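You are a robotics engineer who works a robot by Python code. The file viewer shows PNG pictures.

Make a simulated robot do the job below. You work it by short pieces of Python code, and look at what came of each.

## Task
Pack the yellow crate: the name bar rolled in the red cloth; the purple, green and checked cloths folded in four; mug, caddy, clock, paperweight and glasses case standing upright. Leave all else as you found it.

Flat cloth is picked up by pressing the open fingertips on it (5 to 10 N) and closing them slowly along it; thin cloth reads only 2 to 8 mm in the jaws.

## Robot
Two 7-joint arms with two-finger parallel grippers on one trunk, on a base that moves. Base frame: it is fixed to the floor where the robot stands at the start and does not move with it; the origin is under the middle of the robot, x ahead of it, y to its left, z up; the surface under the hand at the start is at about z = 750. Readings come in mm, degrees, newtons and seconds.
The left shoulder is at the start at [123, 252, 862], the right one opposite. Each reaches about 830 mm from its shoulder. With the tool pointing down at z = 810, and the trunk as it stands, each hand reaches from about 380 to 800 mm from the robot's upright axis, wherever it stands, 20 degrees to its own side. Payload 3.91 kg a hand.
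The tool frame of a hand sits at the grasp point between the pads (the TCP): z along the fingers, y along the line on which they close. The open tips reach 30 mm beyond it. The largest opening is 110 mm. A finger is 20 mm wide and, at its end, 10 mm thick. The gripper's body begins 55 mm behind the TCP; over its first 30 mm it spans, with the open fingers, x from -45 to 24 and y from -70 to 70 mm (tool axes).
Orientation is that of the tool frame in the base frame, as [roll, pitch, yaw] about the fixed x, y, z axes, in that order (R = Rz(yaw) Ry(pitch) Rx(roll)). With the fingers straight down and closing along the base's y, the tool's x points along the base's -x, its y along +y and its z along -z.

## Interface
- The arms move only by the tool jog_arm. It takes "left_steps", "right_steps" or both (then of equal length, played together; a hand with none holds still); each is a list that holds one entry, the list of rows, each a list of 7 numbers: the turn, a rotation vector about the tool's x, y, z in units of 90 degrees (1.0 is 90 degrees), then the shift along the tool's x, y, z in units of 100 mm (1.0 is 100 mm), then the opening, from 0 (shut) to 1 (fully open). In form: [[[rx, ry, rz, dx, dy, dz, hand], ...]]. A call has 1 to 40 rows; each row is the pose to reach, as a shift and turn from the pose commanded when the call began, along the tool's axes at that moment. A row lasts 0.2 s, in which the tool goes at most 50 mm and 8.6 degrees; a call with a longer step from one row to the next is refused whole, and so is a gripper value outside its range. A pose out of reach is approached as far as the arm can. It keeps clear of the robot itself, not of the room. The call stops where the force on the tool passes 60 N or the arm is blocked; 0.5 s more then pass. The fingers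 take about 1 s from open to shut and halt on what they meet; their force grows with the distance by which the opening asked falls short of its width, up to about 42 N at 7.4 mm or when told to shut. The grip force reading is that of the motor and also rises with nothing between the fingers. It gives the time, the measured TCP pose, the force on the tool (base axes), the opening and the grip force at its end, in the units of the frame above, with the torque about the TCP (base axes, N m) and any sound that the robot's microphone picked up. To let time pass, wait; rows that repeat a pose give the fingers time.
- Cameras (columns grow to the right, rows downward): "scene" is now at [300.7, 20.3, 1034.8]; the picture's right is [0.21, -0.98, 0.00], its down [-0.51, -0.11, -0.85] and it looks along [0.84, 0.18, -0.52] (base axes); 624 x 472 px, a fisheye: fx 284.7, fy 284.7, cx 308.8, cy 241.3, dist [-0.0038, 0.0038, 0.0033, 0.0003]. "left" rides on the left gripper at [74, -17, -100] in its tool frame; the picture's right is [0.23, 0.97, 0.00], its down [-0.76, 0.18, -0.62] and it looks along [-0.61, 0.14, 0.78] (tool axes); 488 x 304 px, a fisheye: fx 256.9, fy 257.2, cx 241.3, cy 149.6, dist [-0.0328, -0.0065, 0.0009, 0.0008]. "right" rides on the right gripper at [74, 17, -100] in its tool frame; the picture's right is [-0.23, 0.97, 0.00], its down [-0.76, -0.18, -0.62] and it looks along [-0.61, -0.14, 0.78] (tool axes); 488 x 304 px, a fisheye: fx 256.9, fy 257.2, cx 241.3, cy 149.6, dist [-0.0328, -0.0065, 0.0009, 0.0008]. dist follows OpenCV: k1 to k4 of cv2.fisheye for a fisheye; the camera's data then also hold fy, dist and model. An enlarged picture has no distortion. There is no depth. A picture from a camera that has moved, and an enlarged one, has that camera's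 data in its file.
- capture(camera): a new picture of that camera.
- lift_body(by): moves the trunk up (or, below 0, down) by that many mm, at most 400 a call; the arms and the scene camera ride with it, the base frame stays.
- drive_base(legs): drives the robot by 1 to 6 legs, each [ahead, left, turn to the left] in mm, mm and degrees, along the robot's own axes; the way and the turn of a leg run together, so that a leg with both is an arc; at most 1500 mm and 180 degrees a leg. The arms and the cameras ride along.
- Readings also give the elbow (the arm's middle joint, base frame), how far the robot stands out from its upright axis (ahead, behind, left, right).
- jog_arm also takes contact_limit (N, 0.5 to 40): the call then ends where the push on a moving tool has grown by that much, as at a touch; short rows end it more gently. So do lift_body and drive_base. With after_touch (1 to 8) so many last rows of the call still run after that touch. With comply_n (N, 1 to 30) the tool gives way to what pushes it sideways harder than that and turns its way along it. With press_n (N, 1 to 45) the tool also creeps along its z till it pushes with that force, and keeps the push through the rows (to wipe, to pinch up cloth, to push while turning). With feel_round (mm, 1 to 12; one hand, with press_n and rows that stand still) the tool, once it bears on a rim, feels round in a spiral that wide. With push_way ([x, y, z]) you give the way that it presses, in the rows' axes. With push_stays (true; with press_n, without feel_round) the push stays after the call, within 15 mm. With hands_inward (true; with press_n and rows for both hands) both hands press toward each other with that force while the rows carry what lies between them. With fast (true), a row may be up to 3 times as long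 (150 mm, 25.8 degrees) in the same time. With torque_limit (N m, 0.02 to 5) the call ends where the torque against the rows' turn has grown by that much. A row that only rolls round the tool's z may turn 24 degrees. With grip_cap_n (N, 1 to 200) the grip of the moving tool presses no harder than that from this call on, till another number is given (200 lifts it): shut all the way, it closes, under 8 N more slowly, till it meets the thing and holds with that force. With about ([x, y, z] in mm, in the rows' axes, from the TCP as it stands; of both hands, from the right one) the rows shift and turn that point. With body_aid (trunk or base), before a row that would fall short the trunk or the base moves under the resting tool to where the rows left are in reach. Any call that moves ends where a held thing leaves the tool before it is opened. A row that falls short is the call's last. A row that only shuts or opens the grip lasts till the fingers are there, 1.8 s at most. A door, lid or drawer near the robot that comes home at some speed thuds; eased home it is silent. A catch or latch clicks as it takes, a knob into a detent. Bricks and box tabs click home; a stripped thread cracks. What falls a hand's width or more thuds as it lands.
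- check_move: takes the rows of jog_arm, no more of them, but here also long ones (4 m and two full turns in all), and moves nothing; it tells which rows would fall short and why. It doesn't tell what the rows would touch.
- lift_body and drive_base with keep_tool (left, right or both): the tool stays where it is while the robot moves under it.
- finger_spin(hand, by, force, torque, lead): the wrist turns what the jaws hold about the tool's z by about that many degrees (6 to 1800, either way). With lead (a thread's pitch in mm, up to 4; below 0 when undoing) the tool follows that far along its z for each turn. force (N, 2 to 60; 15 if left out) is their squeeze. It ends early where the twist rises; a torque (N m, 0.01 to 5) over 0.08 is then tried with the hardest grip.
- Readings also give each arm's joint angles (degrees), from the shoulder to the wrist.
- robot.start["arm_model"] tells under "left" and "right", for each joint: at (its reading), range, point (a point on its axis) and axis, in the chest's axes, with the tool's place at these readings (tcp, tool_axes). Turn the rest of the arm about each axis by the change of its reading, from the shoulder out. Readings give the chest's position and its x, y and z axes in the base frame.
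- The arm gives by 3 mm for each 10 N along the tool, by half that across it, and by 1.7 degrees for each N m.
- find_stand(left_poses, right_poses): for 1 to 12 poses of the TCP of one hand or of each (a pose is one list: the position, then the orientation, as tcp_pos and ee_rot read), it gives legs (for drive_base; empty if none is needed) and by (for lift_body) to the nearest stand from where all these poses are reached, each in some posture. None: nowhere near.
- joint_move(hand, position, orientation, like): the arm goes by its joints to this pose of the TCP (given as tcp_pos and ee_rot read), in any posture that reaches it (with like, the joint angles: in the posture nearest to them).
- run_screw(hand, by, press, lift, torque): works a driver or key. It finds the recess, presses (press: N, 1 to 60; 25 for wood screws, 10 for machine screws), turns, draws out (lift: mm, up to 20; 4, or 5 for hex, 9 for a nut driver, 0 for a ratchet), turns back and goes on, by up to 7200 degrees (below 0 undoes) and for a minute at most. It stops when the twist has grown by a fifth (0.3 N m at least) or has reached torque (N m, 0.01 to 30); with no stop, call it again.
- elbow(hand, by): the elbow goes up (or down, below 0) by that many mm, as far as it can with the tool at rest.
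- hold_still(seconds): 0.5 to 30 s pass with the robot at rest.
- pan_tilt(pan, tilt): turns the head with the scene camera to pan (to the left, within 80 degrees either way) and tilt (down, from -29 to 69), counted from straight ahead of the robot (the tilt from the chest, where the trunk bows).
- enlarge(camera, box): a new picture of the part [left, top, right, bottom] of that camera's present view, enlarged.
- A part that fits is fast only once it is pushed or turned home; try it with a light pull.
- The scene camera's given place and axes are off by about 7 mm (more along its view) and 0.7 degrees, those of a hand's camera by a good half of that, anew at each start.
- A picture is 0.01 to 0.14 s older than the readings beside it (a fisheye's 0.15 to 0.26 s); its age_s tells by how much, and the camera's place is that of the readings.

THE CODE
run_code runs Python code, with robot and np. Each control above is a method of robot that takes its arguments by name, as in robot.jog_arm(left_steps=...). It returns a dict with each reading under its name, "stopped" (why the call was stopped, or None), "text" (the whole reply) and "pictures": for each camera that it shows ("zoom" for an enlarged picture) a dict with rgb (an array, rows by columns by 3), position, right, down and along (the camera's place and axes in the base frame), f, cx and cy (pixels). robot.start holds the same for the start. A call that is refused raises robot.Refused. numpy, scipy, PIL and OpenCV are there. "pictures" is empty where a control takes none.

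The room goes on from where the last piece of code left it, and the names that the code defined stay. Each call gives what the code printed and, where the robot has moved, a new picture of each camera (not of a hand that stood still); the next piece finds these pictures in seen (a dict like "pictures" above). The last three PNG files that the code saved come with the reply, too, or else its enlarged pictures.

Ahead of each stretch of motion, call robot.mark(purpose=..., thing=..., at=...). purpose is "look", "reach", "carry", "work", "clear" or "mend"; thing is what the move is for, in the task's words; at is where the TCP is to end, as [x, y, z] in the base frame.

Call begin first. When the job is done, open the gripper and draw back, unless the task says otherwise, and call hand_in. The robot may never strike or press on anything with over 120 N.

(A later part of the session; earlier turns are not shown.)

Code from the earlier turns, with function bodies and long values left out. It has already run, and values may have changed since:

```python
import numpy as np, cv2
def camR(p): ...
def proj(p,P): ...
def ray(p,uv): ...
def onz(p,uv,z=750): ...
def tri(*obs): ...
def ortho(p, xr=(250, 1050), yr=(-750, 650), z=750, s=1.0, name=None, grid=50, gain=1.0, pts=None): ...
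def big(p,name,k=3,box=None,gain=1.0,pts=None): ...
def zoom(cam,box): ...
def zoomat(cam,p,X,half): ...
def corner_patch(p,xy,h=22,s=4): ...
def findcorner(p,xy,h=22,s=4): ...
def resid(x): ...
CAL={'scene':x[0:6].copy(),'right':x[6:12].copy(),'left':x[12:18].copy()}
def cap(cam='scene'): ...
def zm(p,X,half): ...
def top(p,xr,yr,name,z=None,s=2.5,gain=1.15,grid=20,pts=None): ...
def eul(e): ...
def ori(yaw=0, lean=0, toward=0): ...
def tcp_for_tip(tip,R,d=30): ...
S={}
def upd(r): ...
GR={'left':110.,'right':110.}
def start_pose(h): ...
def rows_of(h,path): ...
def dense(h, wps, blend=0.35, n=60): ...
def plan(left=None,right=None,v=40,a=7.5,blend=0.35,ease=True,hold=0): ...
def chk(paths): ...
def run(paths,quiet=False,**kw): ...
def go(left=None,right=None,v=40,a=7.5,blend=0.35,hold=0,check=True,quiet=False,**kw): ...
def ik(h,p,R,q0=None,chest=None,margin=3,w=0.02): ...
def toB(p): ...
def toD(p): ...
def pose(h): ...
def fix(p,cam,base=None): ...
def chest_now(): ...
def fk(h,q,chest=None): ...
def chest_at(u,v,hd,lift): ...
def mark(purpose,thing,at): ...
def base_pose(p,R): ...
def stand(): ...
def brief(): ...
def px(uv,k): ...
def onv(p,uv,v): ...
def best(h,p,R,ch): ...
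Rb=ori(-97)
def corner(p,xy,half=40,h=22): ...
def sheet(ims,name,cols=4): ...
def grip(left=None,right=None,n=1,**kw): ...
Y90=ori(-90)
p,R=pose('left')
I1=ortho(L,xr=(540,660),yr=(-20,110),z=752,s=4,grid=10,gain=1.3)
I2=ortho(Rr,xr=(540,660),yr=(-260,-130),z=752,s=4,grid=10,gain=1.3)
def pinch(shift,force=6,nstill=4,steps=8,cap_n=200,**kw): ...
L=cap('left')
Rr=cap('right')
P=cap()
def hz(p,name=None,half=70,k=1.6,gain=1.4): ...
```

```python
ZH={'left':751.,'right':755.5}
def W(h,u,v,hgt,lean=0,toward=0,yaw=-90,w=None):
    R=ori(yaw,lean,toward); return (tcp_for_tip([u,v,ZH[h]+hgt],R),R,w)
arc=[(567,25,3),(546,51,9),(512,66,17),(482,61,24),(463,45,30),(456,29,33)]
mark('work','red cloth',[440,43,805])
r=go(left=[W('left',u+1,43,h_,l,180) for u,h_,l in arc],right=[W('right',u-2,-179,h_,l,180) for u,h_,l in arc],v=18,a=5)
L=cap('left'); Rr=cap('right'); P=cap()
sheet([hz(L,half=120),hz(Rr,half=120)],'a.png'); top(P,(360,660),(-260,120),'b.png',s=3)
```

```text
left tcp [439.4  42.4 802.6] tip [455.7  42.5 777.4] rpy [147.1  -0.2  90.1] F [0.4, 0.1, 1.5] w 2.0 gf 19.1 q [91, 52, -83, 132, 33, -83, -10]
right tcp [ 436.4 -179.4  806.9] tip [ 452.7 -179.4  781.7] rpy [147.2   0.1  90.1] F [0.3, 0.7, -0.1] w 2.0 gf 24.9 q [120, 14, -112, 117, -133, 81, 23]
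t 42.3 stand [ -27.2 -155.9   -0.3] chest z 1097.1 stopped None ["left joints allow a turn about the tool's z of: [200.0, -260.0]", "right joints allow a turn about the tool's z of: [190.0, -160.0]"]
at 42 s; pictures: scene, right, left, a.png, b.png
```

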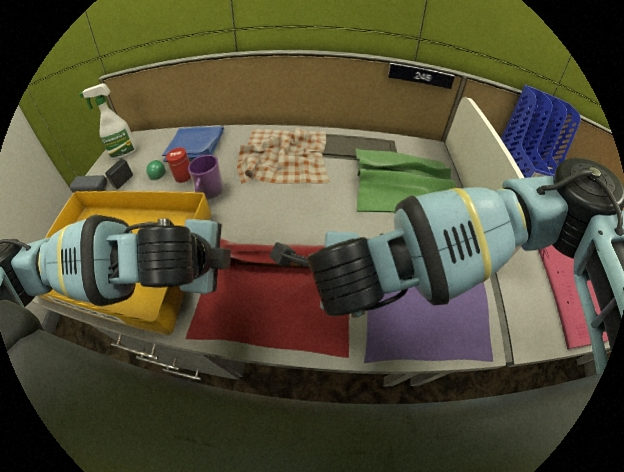

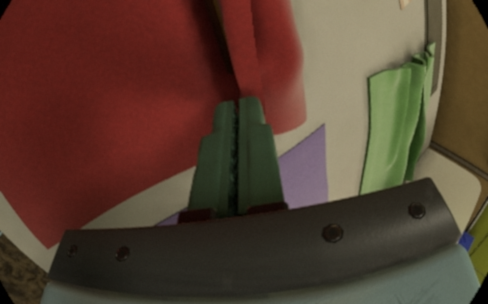

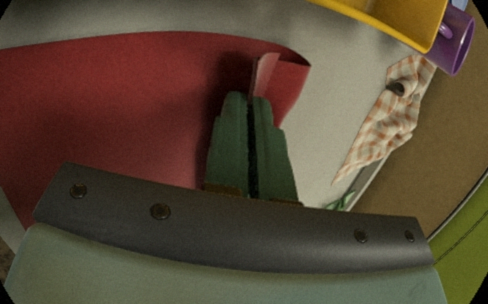

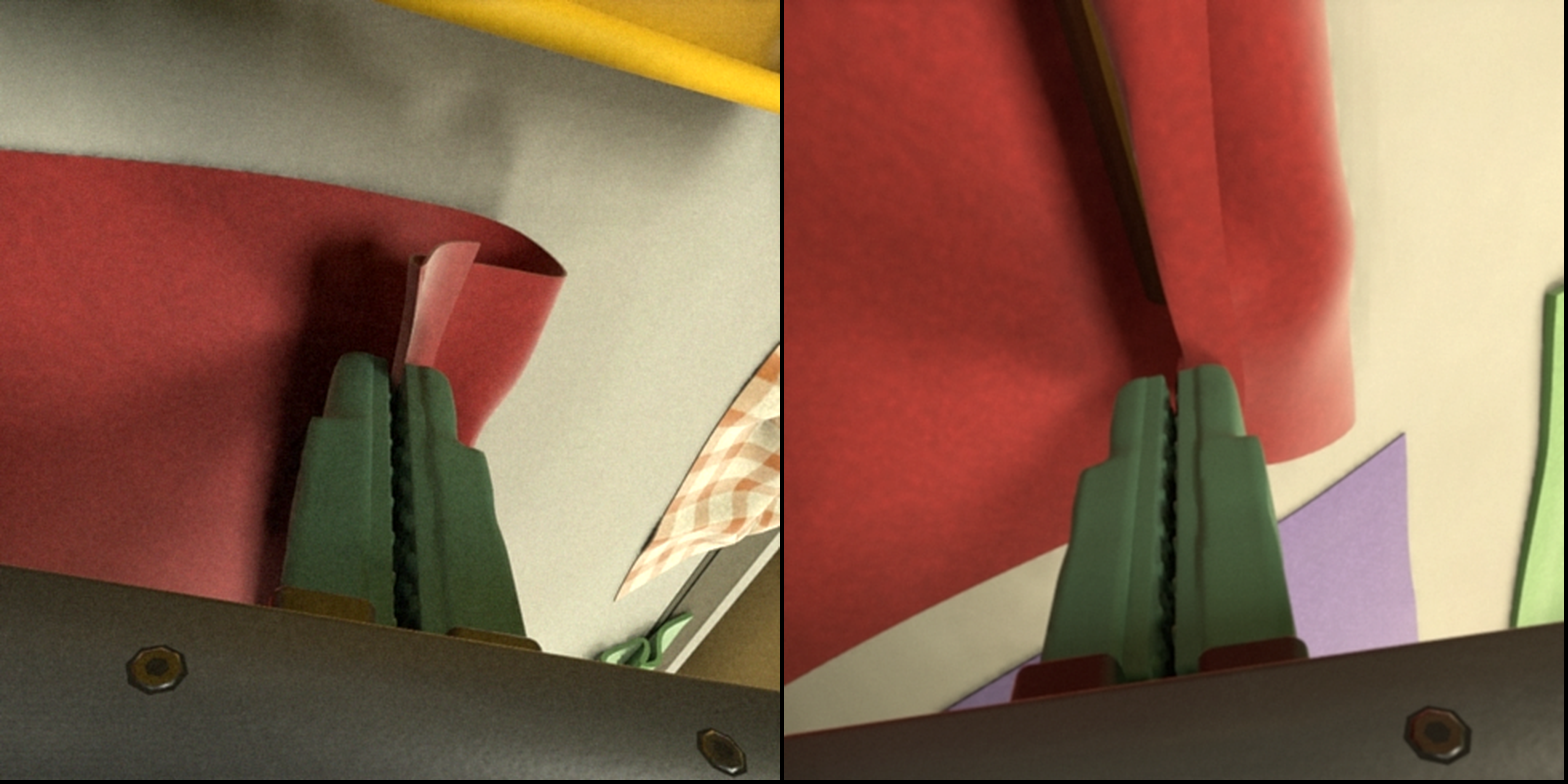

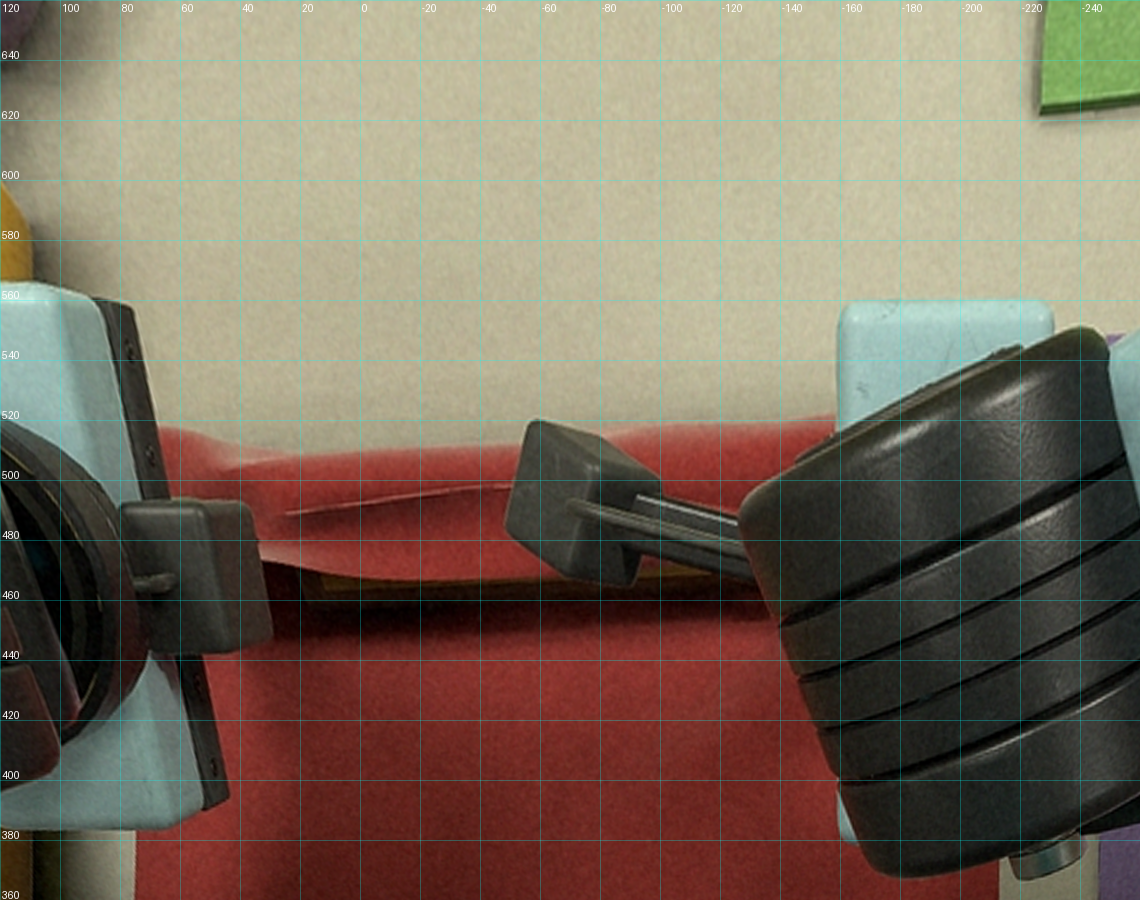

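```python
r=go(left=[W('left',455,43,25,33,180)],right=[W('right',444,-179,24,33,180)],v=10,quiet=True)
mark('clear','red cloth',[400,43,850])
r=grip(left=26,right=26,n=2,quiet=True)
r=go(left=[W('left',440,43,42,30,180,w=30),W('left',400,45,62,15,180,w=32),W('left',365,47,60,0,180,w=32)],
     right=[W('right',430,-179,42,30,180,w=30),W('right',395,-179,62,15,180,w=32),W('right',365,-179,60,0,180,w=32)],v=25,a=6)
L=cap('left'); Rr=cap('right'); P=cap()
big(zm(P,[470,-70,770],80),'a.png',k=2,gain=1.3)
```

```text
left tcp [364.6  46.7 838.4] tip [364.5  46.9 808.4] rpy [-179.8   -0.4   89.9] F [0.0, 0.4, 0.2] w 30.0 gf 0.1 q [97, 52, -75, 130, 76, -96, -15]
right tcp [ 364.6 -179.3  842.8] tip [ 364.6 -179.4  812.8] rpy [-179.9    0.2   90.1] F [0.0, 0.1, 0.2] w 30.8 gf 0.0 q [120, 17, -99, 114, -94, 82, 7]
t 46.1 stand [ -27.2 -155.9   -0.3] chest z 1098.4 stopped None ["left joints allow a turn about the tool's z of: [160.0, -190.0]", "right joints allow a turn about the tool's z of: [160.0, -180.0]"]
at 46 s; pictures: scene, right, left, a.png
```

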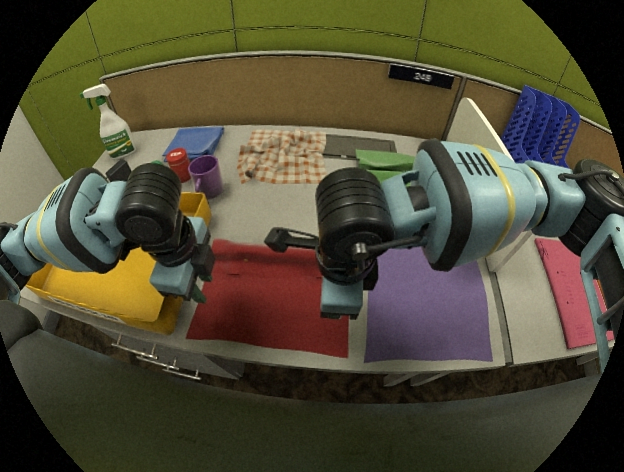

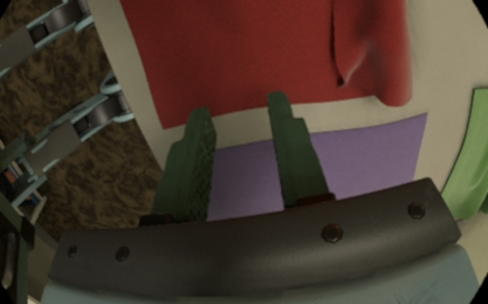

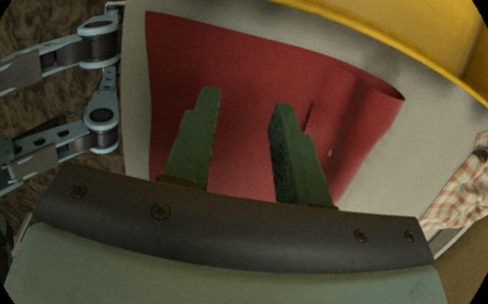

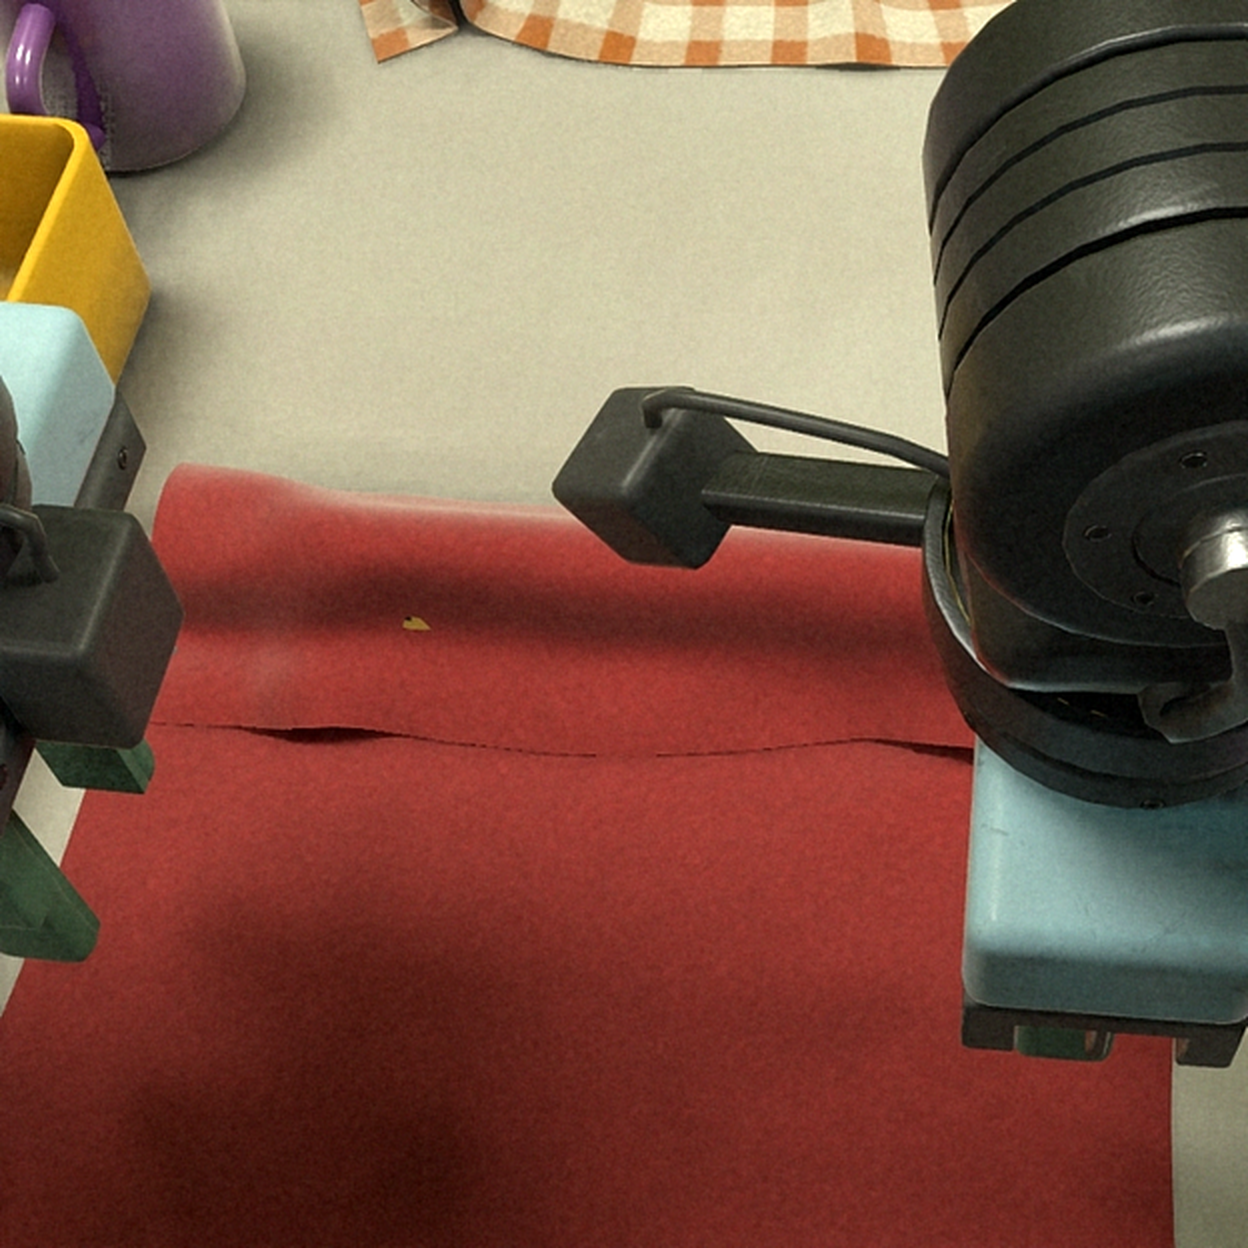

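```python
top(P,(260,560),(-260,120),'a.png',s=3)
L=cap('left'); Rr=cap('right')
I1=ortho(L,xr=(260,540),yr=(-40,120),z=752,s=3,grid=20,gain=1.5); I2=ortho(Rr,xr=(260,540),yr=(-260,-100),z=756,s=3,grid=20,gain=1.5); sheet([I1,I2],'b.png')
```

```text
at 46 s; pictures: a.png, b.png
```

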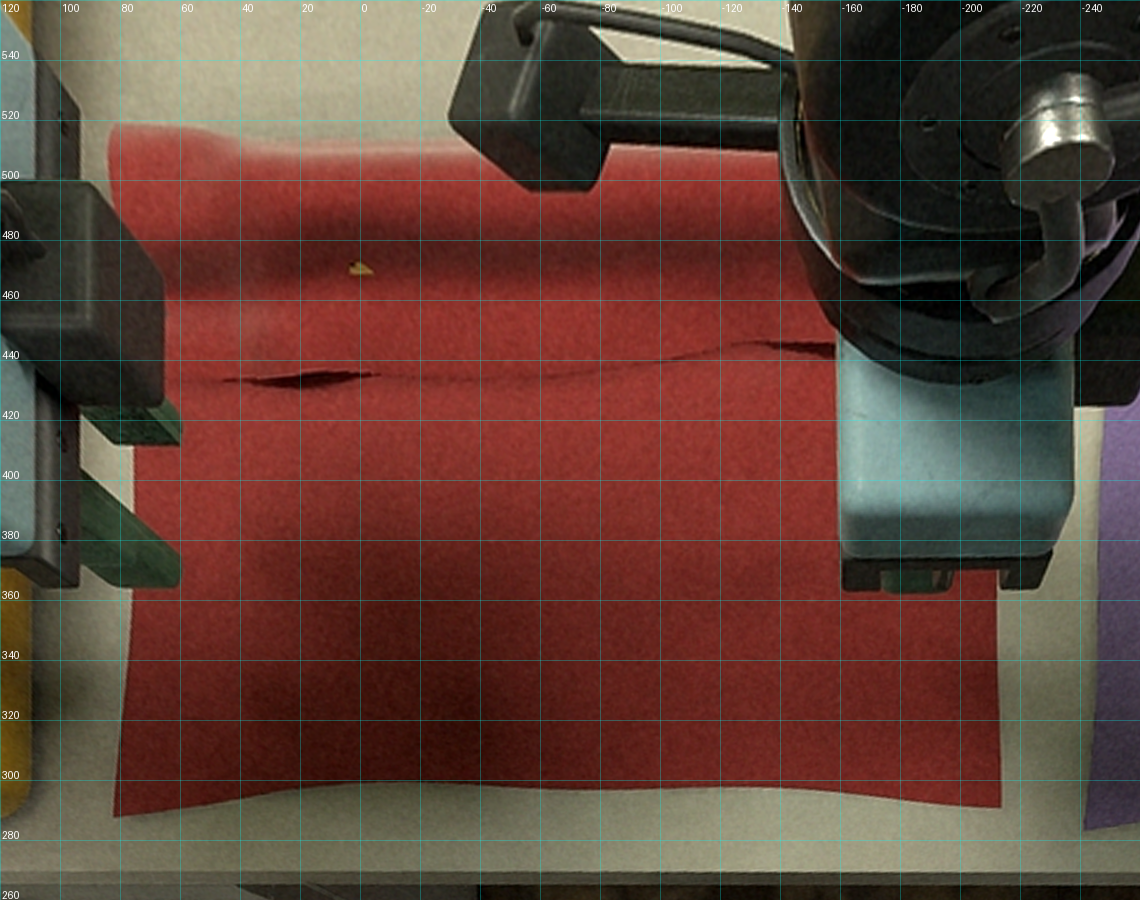

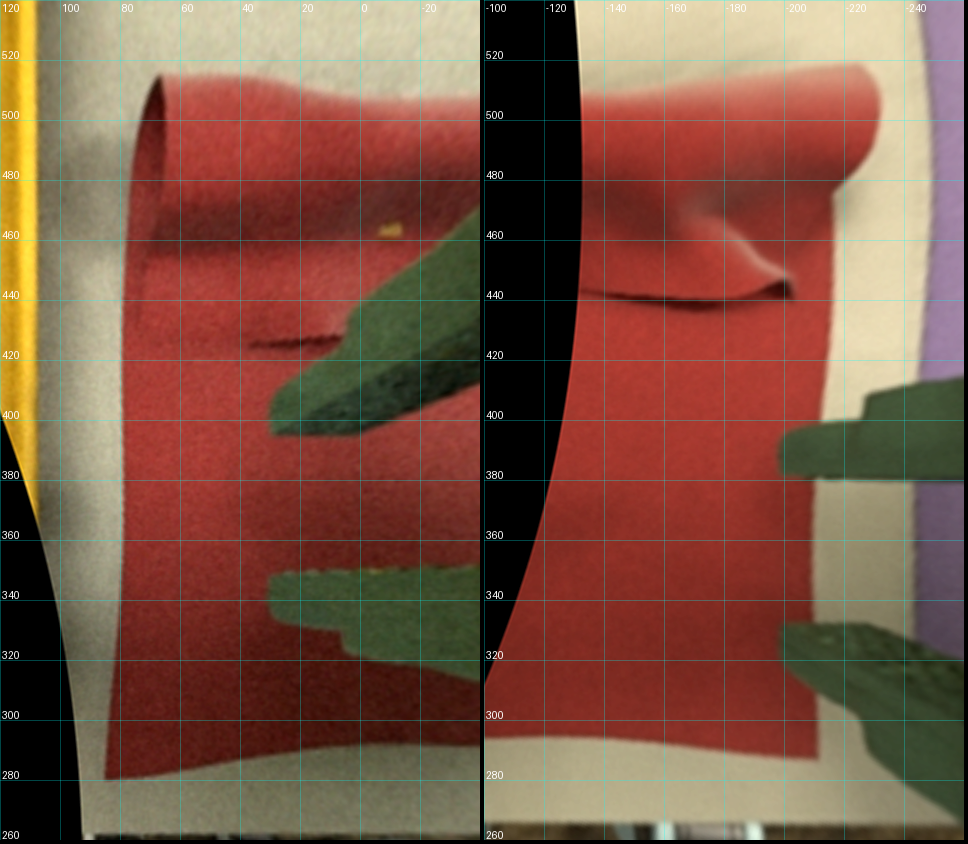

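```python
mark('reach','red cloth',[310,45,783])
r=go(left=[W('left',322,45,30),W('left',310,45,14),W('left',310,45,2.5)],right=[W('right',326,-177,30),W('right',316,-177,14),W('right',316,-177,3)],v=22)
mark('work','red cloth',[321,45,781])
r=pinch({'left':[11,0,0],'right':[11,0,0]})
L=cap('left'); Rr=cap('right'); P=cap()
sheet([hz(L,half=100),hz(Rr,half=100)],'a.png')
```

```text
left tcp [308.6  45.1 781.2] tip [308.5  45.4 751.2] rpy [-179.9   -0.6   89.9] F [-0.1, -0.1, 2.3] w 30.0 gf 0.0 q [90, 54, -82, 137, 65, -92, -8]
right tcp [ 315.5 -177.8  785.2] tip [ 315.5 -178.   755.2] rpy [180.    0.3  90. ] F [-0.1, -0.2, 0.0] w 30.8 gf 0.0 q [115, 15, -106, 120, -104, 78, 17]
t 47.8 stand [ -27.2 -155.9   -0.3] chest z 1096.6 stopped None ["left joints allow a turn about the tool's z of: [170.0, -190.0]", "right joints allow a turn about the tool's z of: [160.0, -190.0]"]
left tcp [319.8  45.  781.2] tip [319.7  45.1 751.2] rpy [-179.9   -0.2   89.8] F [-1.3, -0.3, 5.8] w 2.3 gf 6.7 q [90, 54, -82, 135, 66, -91, -10]
right tcp [ 325.4 -177.2  784.3] tip [ 325.5 -177.2  754.3] rpy [179.8   0.   89.9] F [-0.6, -0.1, 4.7] w 2.0 gf 11.7 q [115, 16, -105, 118, -104, 78, 15]
t 50.9 stand [ -27.2 -155.9   -0.3] chest z 1096.6 stopped None ["left joints allow a turn about the tool's z of: [170.0, -190.0]", "right joints allow a turn about the tool's z of: [170.0, -190.0]"]
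at 51 s; pictures: scene, right, left, a.png
```

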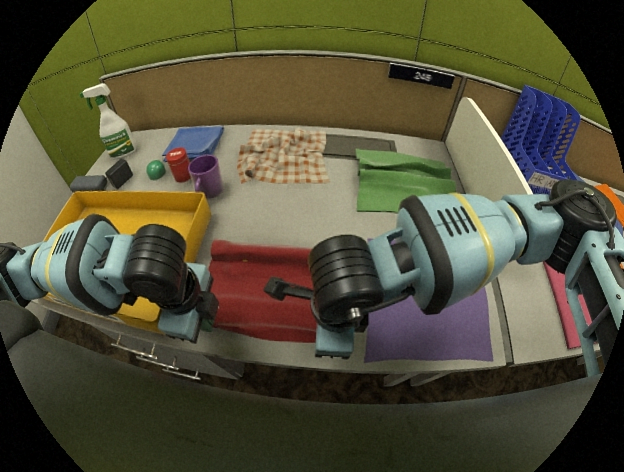

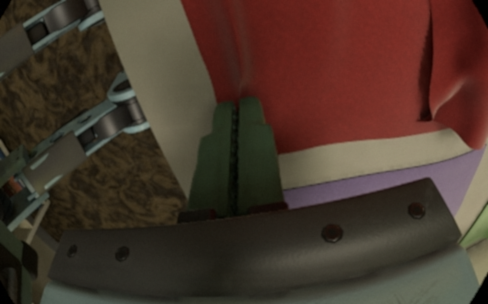

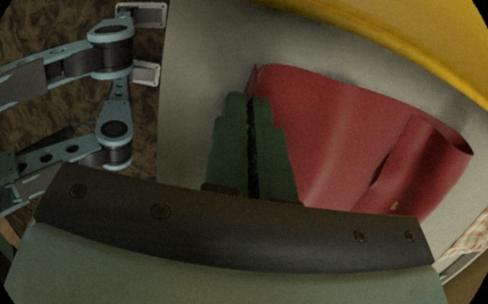

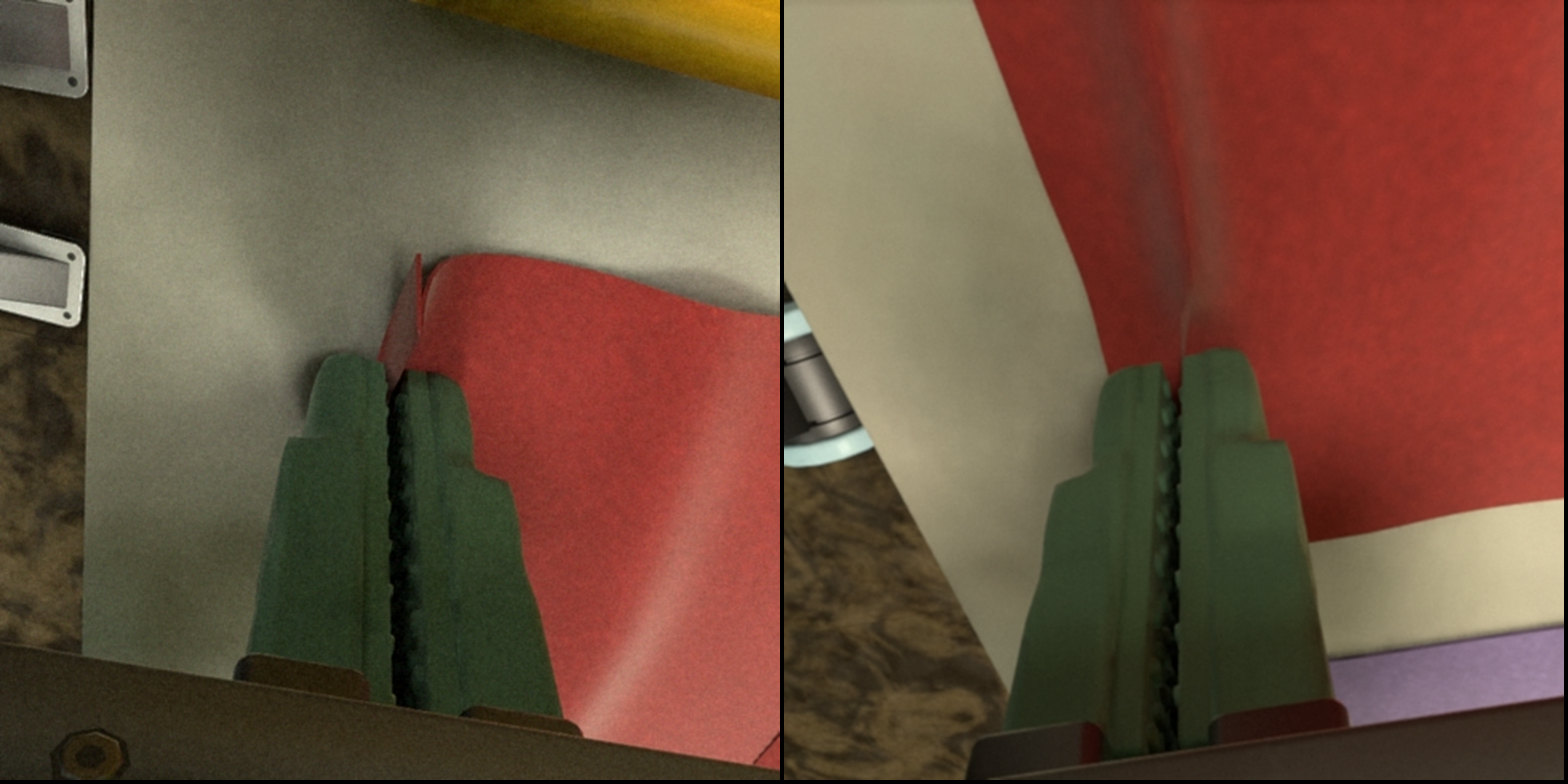

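```python
mark('work','red cloth',[550,45,797])
arc=[(330,22,0),(352,65,0),(395,103,2),(450,118,5),(505,107,8),(540,72,10),(551,35,10),(550,14,10)]
r=go(left=[W('left',u-3,44,h_,l,0) for u,h_,l in arc],right=[W('right',u,-177,h_,l,0) for u,h_,l in arc],v=22,a=5)
L=cap('left'); Rr=cap('right'); P=cap()
sheet([hz(L,half=120),hz(Rr,half=120)],'a.png'); top(P,(380,660),(-260,120),'b.png',s=3)
```

```text
left tcp [551.9  45.4 792.6] tip [546.7  45.4 763.1] rpy [-169.9   -0.1   90.2] F [-0.4, -0.4, 0.3] w 2.0 gf 6.0 q [102, 30, -77, 73, 80, -96, -47]
right tcp [ 555.9 -176.6  795.8] tip [ 550.7 -176.6  766.2] rpy [-170.1    0.    90.2] F [-0.2, 0.5, 0.4] w 2.0 gf 12.0 q [113, 2, -96, 53, -85, 86, -39]
t 55.1 stand [ -27.2 -155.9   -0.3] chest z 1096.8 stopped None ["left joints allow a turn about the tool's z of: [120.0, -220.0]", "right joints allow a turn about the tool's z of: [210.0, -130.0]"]
at 55 s; pictures: scene, right, left, a.png, b.png
```

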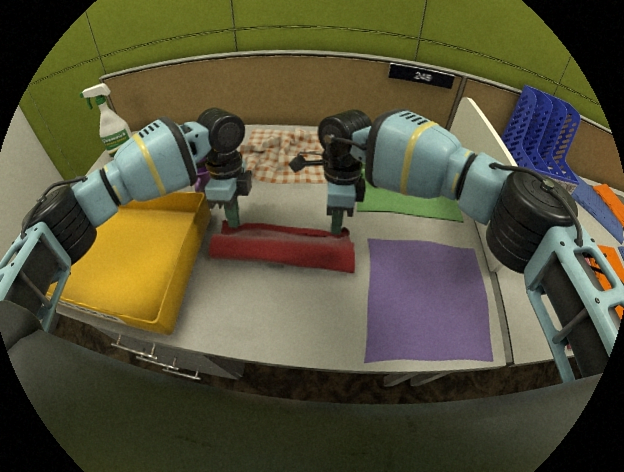

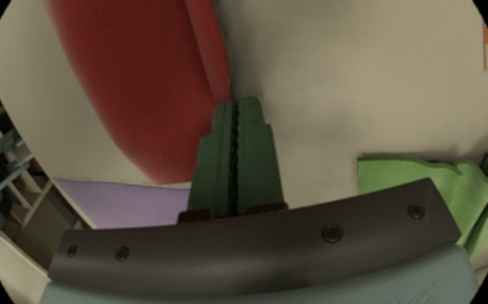

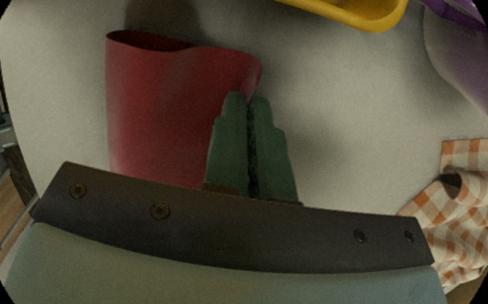

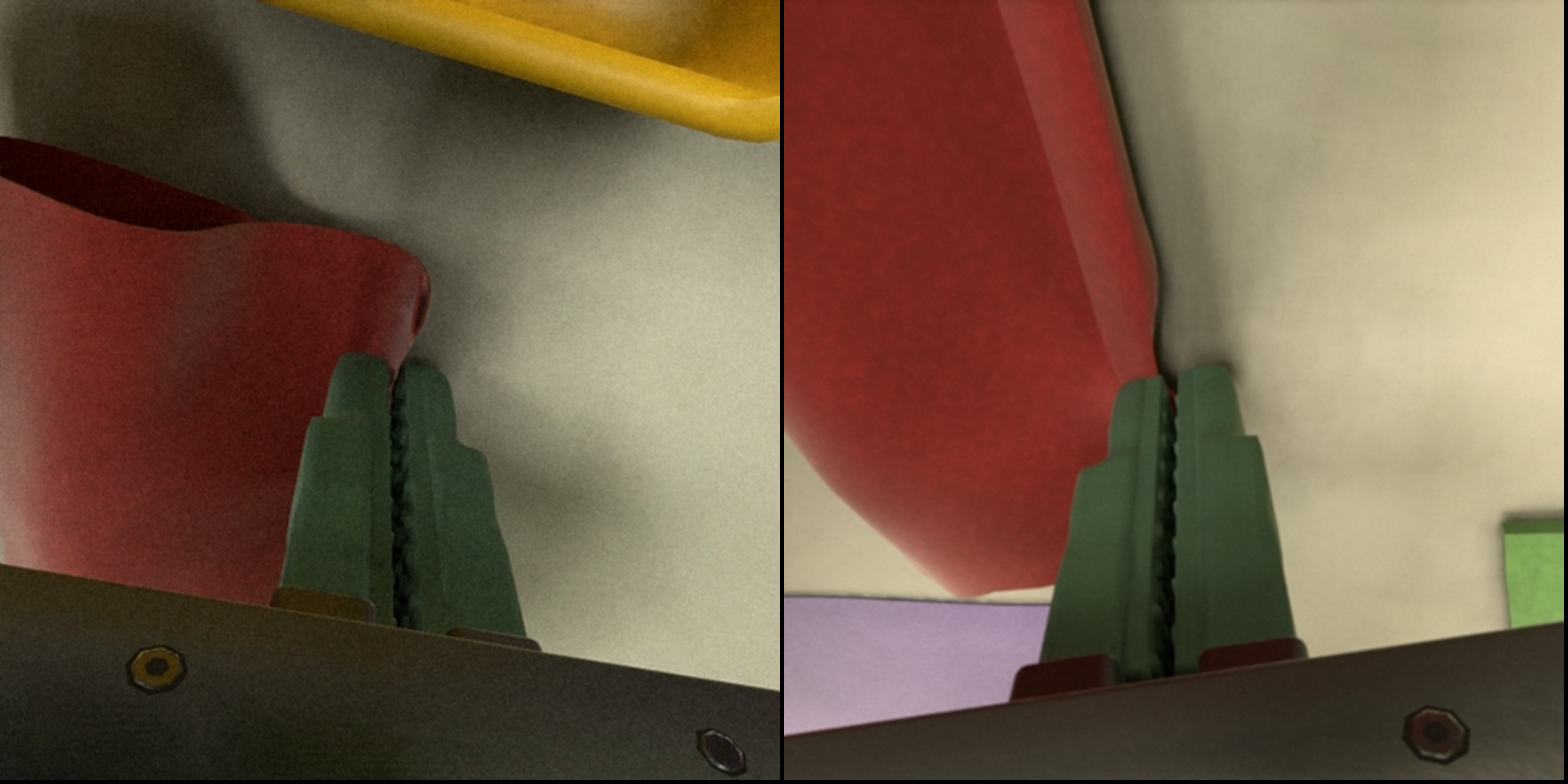

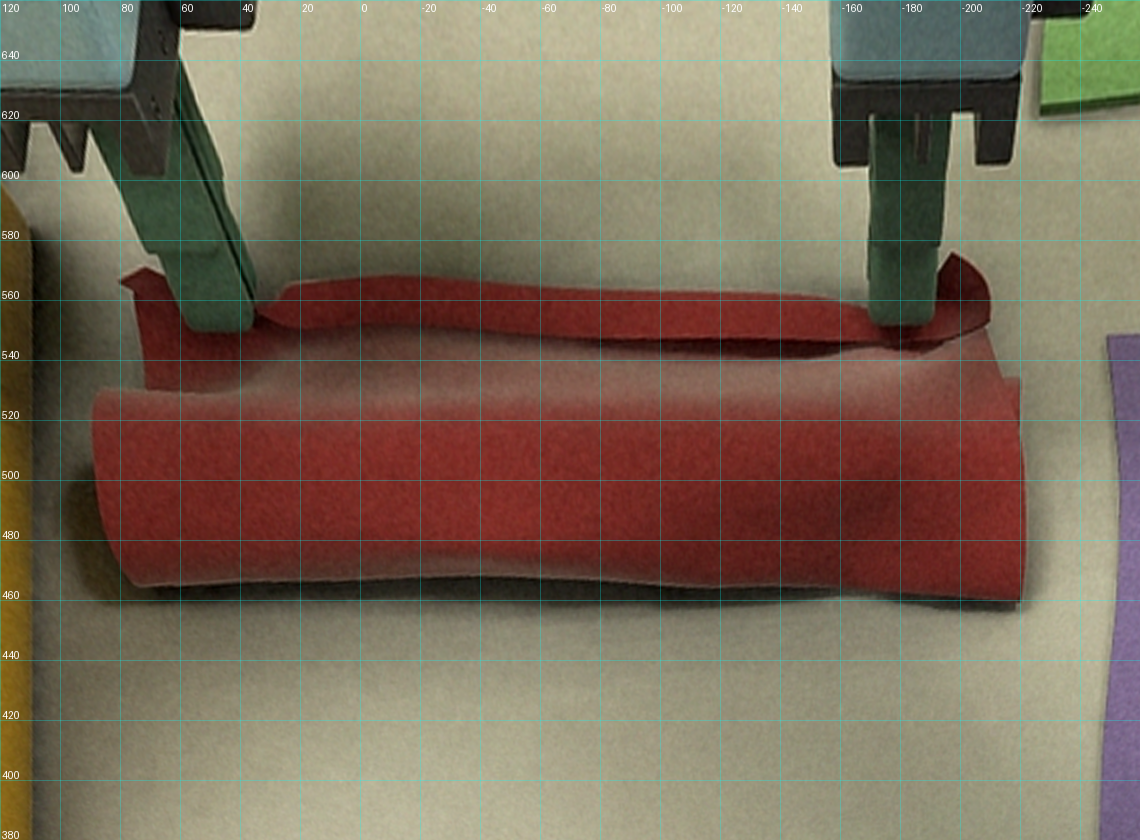

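```python
mark('clear','red cloth',[520,-66,880])
r=grip(left=24,right=24,n=2,quiet=True)
r=go(left=[W('left',562,44,28,10,0,w=28),W('left',560,35,70,5,0,w=45),W('left',520,-30,95,0,0,w=75),W('left',500,-66,85,0,0,w=80)],
     right=[W('right',566,-177,28,10,0,w=28),W('right',560,-195,70,5,0,w=30),W('right',520,-300,110,0,0,w=32),W('right',480,-380,120,0,0,w=32)],v=35,a=6)
L=cap('left'); Rr=cap('right'); P=cap()
top(P,(380,660),(-260,120),'a.png',s=3); big(L,'b.png',k=2.5,gain=1.5); print(toD(S['right_elbow']))
```

```text
left tcp [500.3 -65.1 862.8] tip [500.1 -64.9 832.8] rpy [-179.7   -0.4   90.4] F [-0.2, 0.2, 0.2] w 79.2 gf 0.1 q [106, 24, -76, 94, 77, -99, -23]
right tcp [ 481.9 -379.7  903. ] tip [ 481.8 -379.8  873. ] rpy [-179.8    0.3   90.2] F [0.0, 0.1, 0.0] w 32.0 gf 0.2 q [126, 45, -96, 105, -87, 87, -30]
t 58.8 stand [ -27.2 -155.9   -0.3] chest z 1097.9 stopped None ["left joints allow a turn about the tool's z of: [150.0, -200.0]", "right joints allow a turn about the tool's z of: [200.0, -140.0]"]
[ 302.2 -628.9 1108. ]
at 59 s; pictures: scene, right, left, a.png, b.png
```

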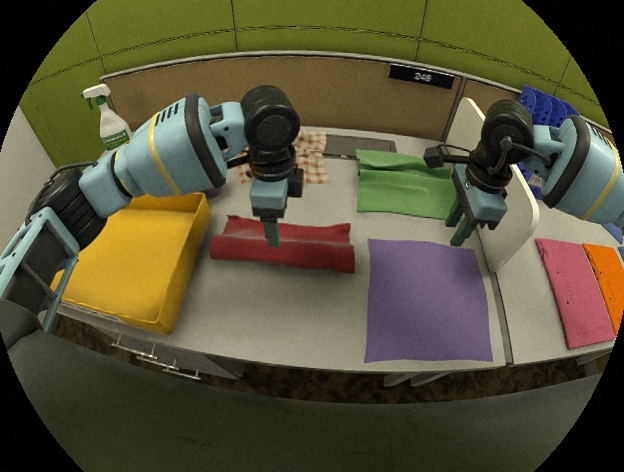

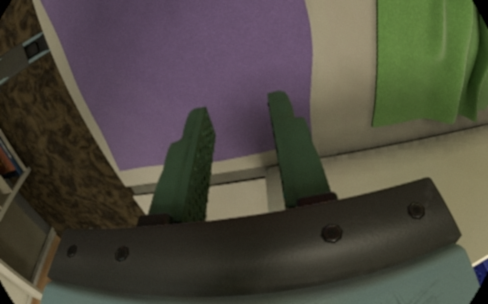

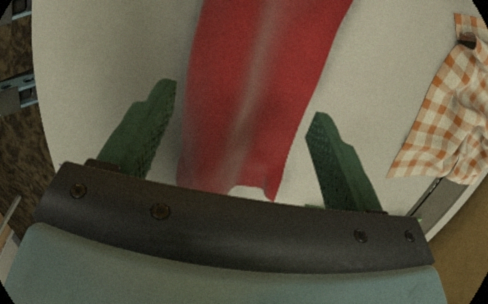

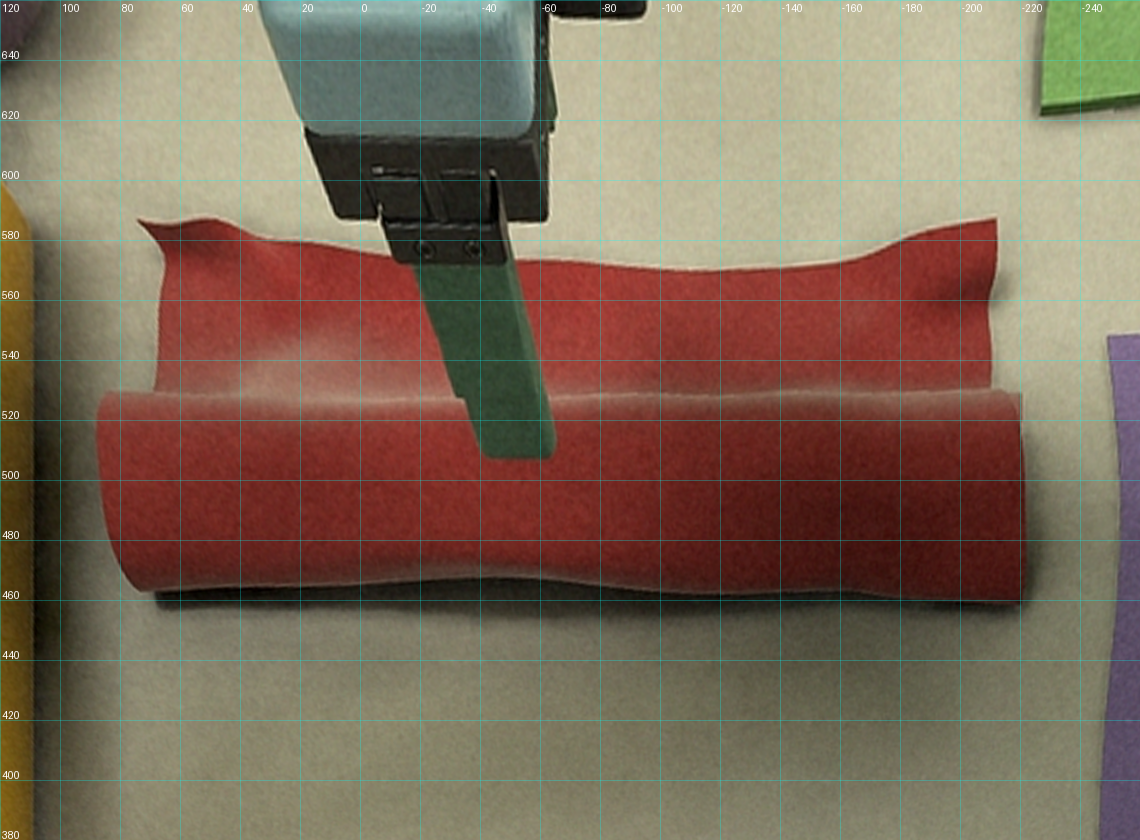

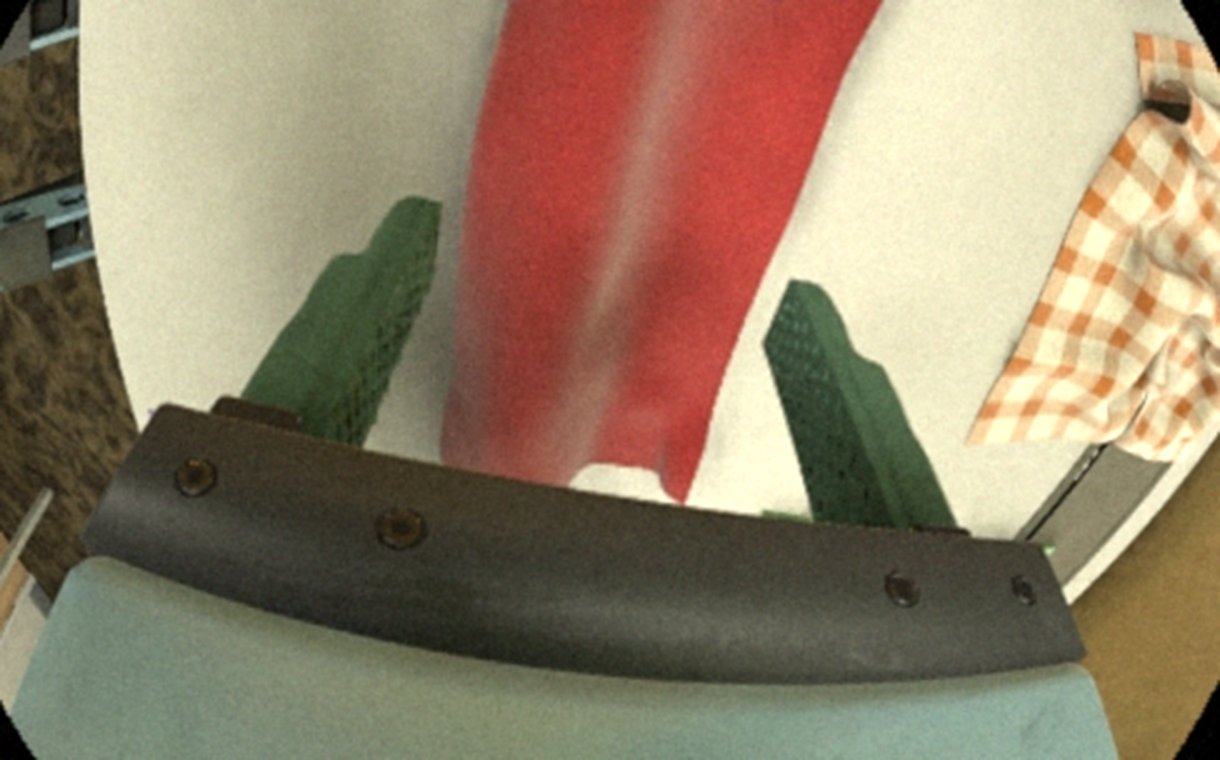

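```python
mark('reach','name bar rolled in the red cloth',[487,-66,782])
r=go(left=[W('left',488,-66,55,w=68),W('left',487,-66,8,w=66)],v=22,quiet=True)
r=go(left=[W('left',487,-66,-3,w=66)],v=3,contact_limit=2.5)
p,R=pose('left')
r=run({'left':[(p,Y90,w) for w in (60,54,48,42)]+[(p,Y90,0)]},grip_cap_n=22)
L=cap('left'); P=cap()
top(P,(380,660),(-260,120),'a.png',s=3); big(L,'b.png',k=2.5,gain=1.5)
```

```text
left tcp [487.6 -64.5 781.8] tip [487.5 -64.5 751.8] rpy [-179.8    0.    90.4] F [-0.3, 0.3, 0.5] w 65.1 gf 0.1 q [98, 25, -80, 94, 70, -92, -23]
right tcp [ 481.8 -379.5  903.2] tip [ 481.7 -379.7  873.2] rpy [-179.8    0.3   90.2] F [0.1, 0.2, 0.2] w 32.0 gf 0.1 q [126, 45, -96, 105, -87, 87, -30]
t 61.9 stand [ -27.2 -155.9   -0.3] chest z 1097.8 stopped stopped in row 4 (left hand): the force on the tool changed by as much as was asked; the commanded pose now lies on the row's line, as far along as the tool got ["left joints allow a turn about the tool's z of: [150.0, -210.0]", "stopped in row 4 (left hand): the force on the tool changed by as much as was asked; the commanded pose now lies on the row's line, as far along as the tool got"]
left tcp [487.3 -64.5 781.8] tip [487.4 -64.5 751.8] rpy [179.9   0.   89.7] F [0.2, 0.1, 0.5] w 42.9 gf 19.6 q [98, 25, -80, 94, 70, -92, -24]
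right tcp [ 482.  -379.5  903.2] tip [ 481.9 -379.6  873.2] rpy [-179.8    0.3   90.2] F [-0.2, 0.1, -0.1] w 32.0 gf 0.1 q [126, 45, -96, 105, -87, 87, -30]
t 63.5 stand [ -27.2 -155.9   -0.3] chest z 1097.9 stopped None ["left joints allow a turn about the tool's z of: [150.0, -210.0]"]
at 64 s; pictures: scene, left, a.png, b.png
```

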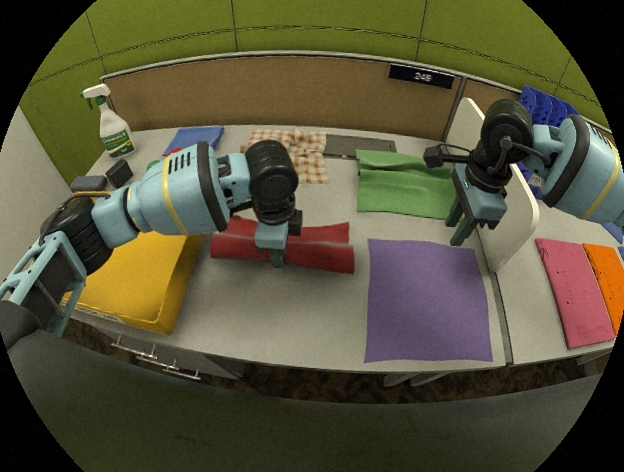

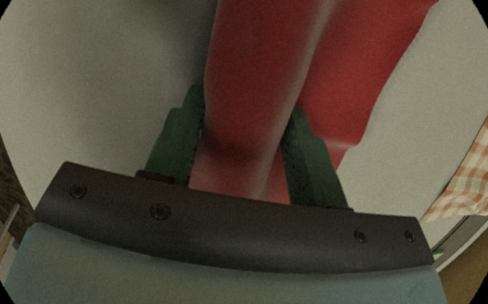

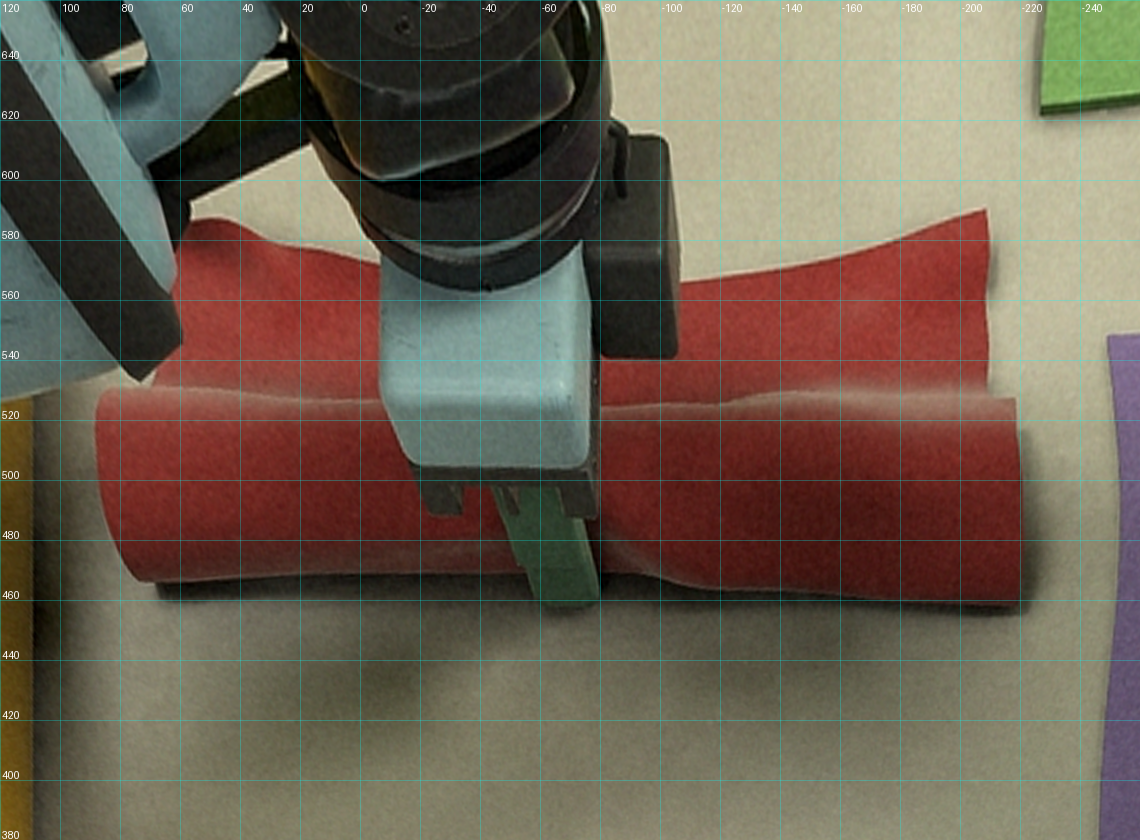

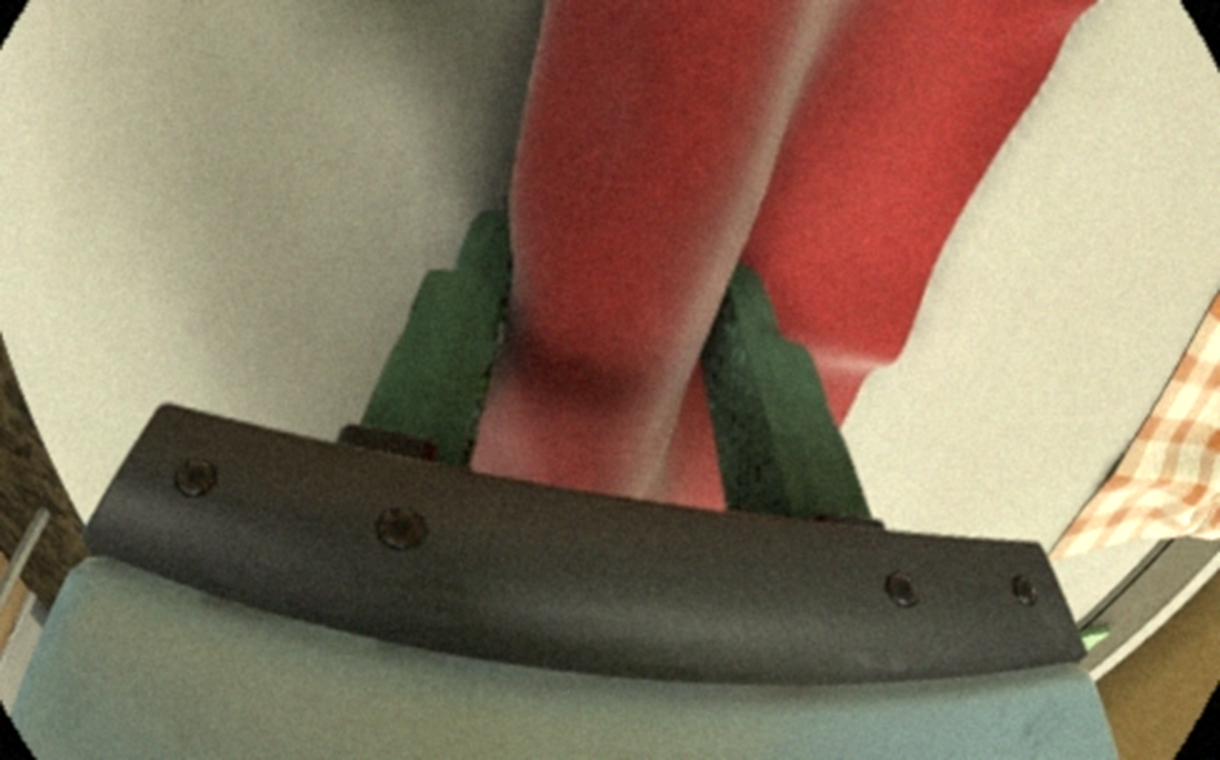

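```python
mark('carry','name bar rolled in the red cloth',[530,270,785])
r=go(left=[W('left',487,-65,30),W('left',480,-55,100),W('left',470,-30,150,8,0)],v=22)
L=cap('left'); P=cap(); Rr=cap('right')
big(zm(P,[470,-30,880],110),'a.png',k=2,gain=1.3); big(L,'b.png',k=2.5,gain=1.5)
```

```text
left tcp [473.1 -30.2 930.2] tip [469.  -30.2 900.5] rpy [-172.3   -0.1   89.9] F [-0.2, 0.2, -1.1] w 42.9 gf 19.6 q [117, 31, -80, 97, 95, -102, -23]
right tcp [ 482.1 -379.5  903.3] tip [ 482.  -379.6  873.3] rpy [-179.8    0.3   90.2] F [-0.2, 0.1, 0.2] w 32.0 gf 0.1 q [126, 45, -96, 105, -87, 88, -30]
t 65.8 stand [ -27.2 -155.9   -0.3] chest z 1097.8 stopped None ["left joints allow a turn about the tool's z of: [150.0, -190.0]"]
at 66 s; pictures: scene, left, a.png, b.png
```

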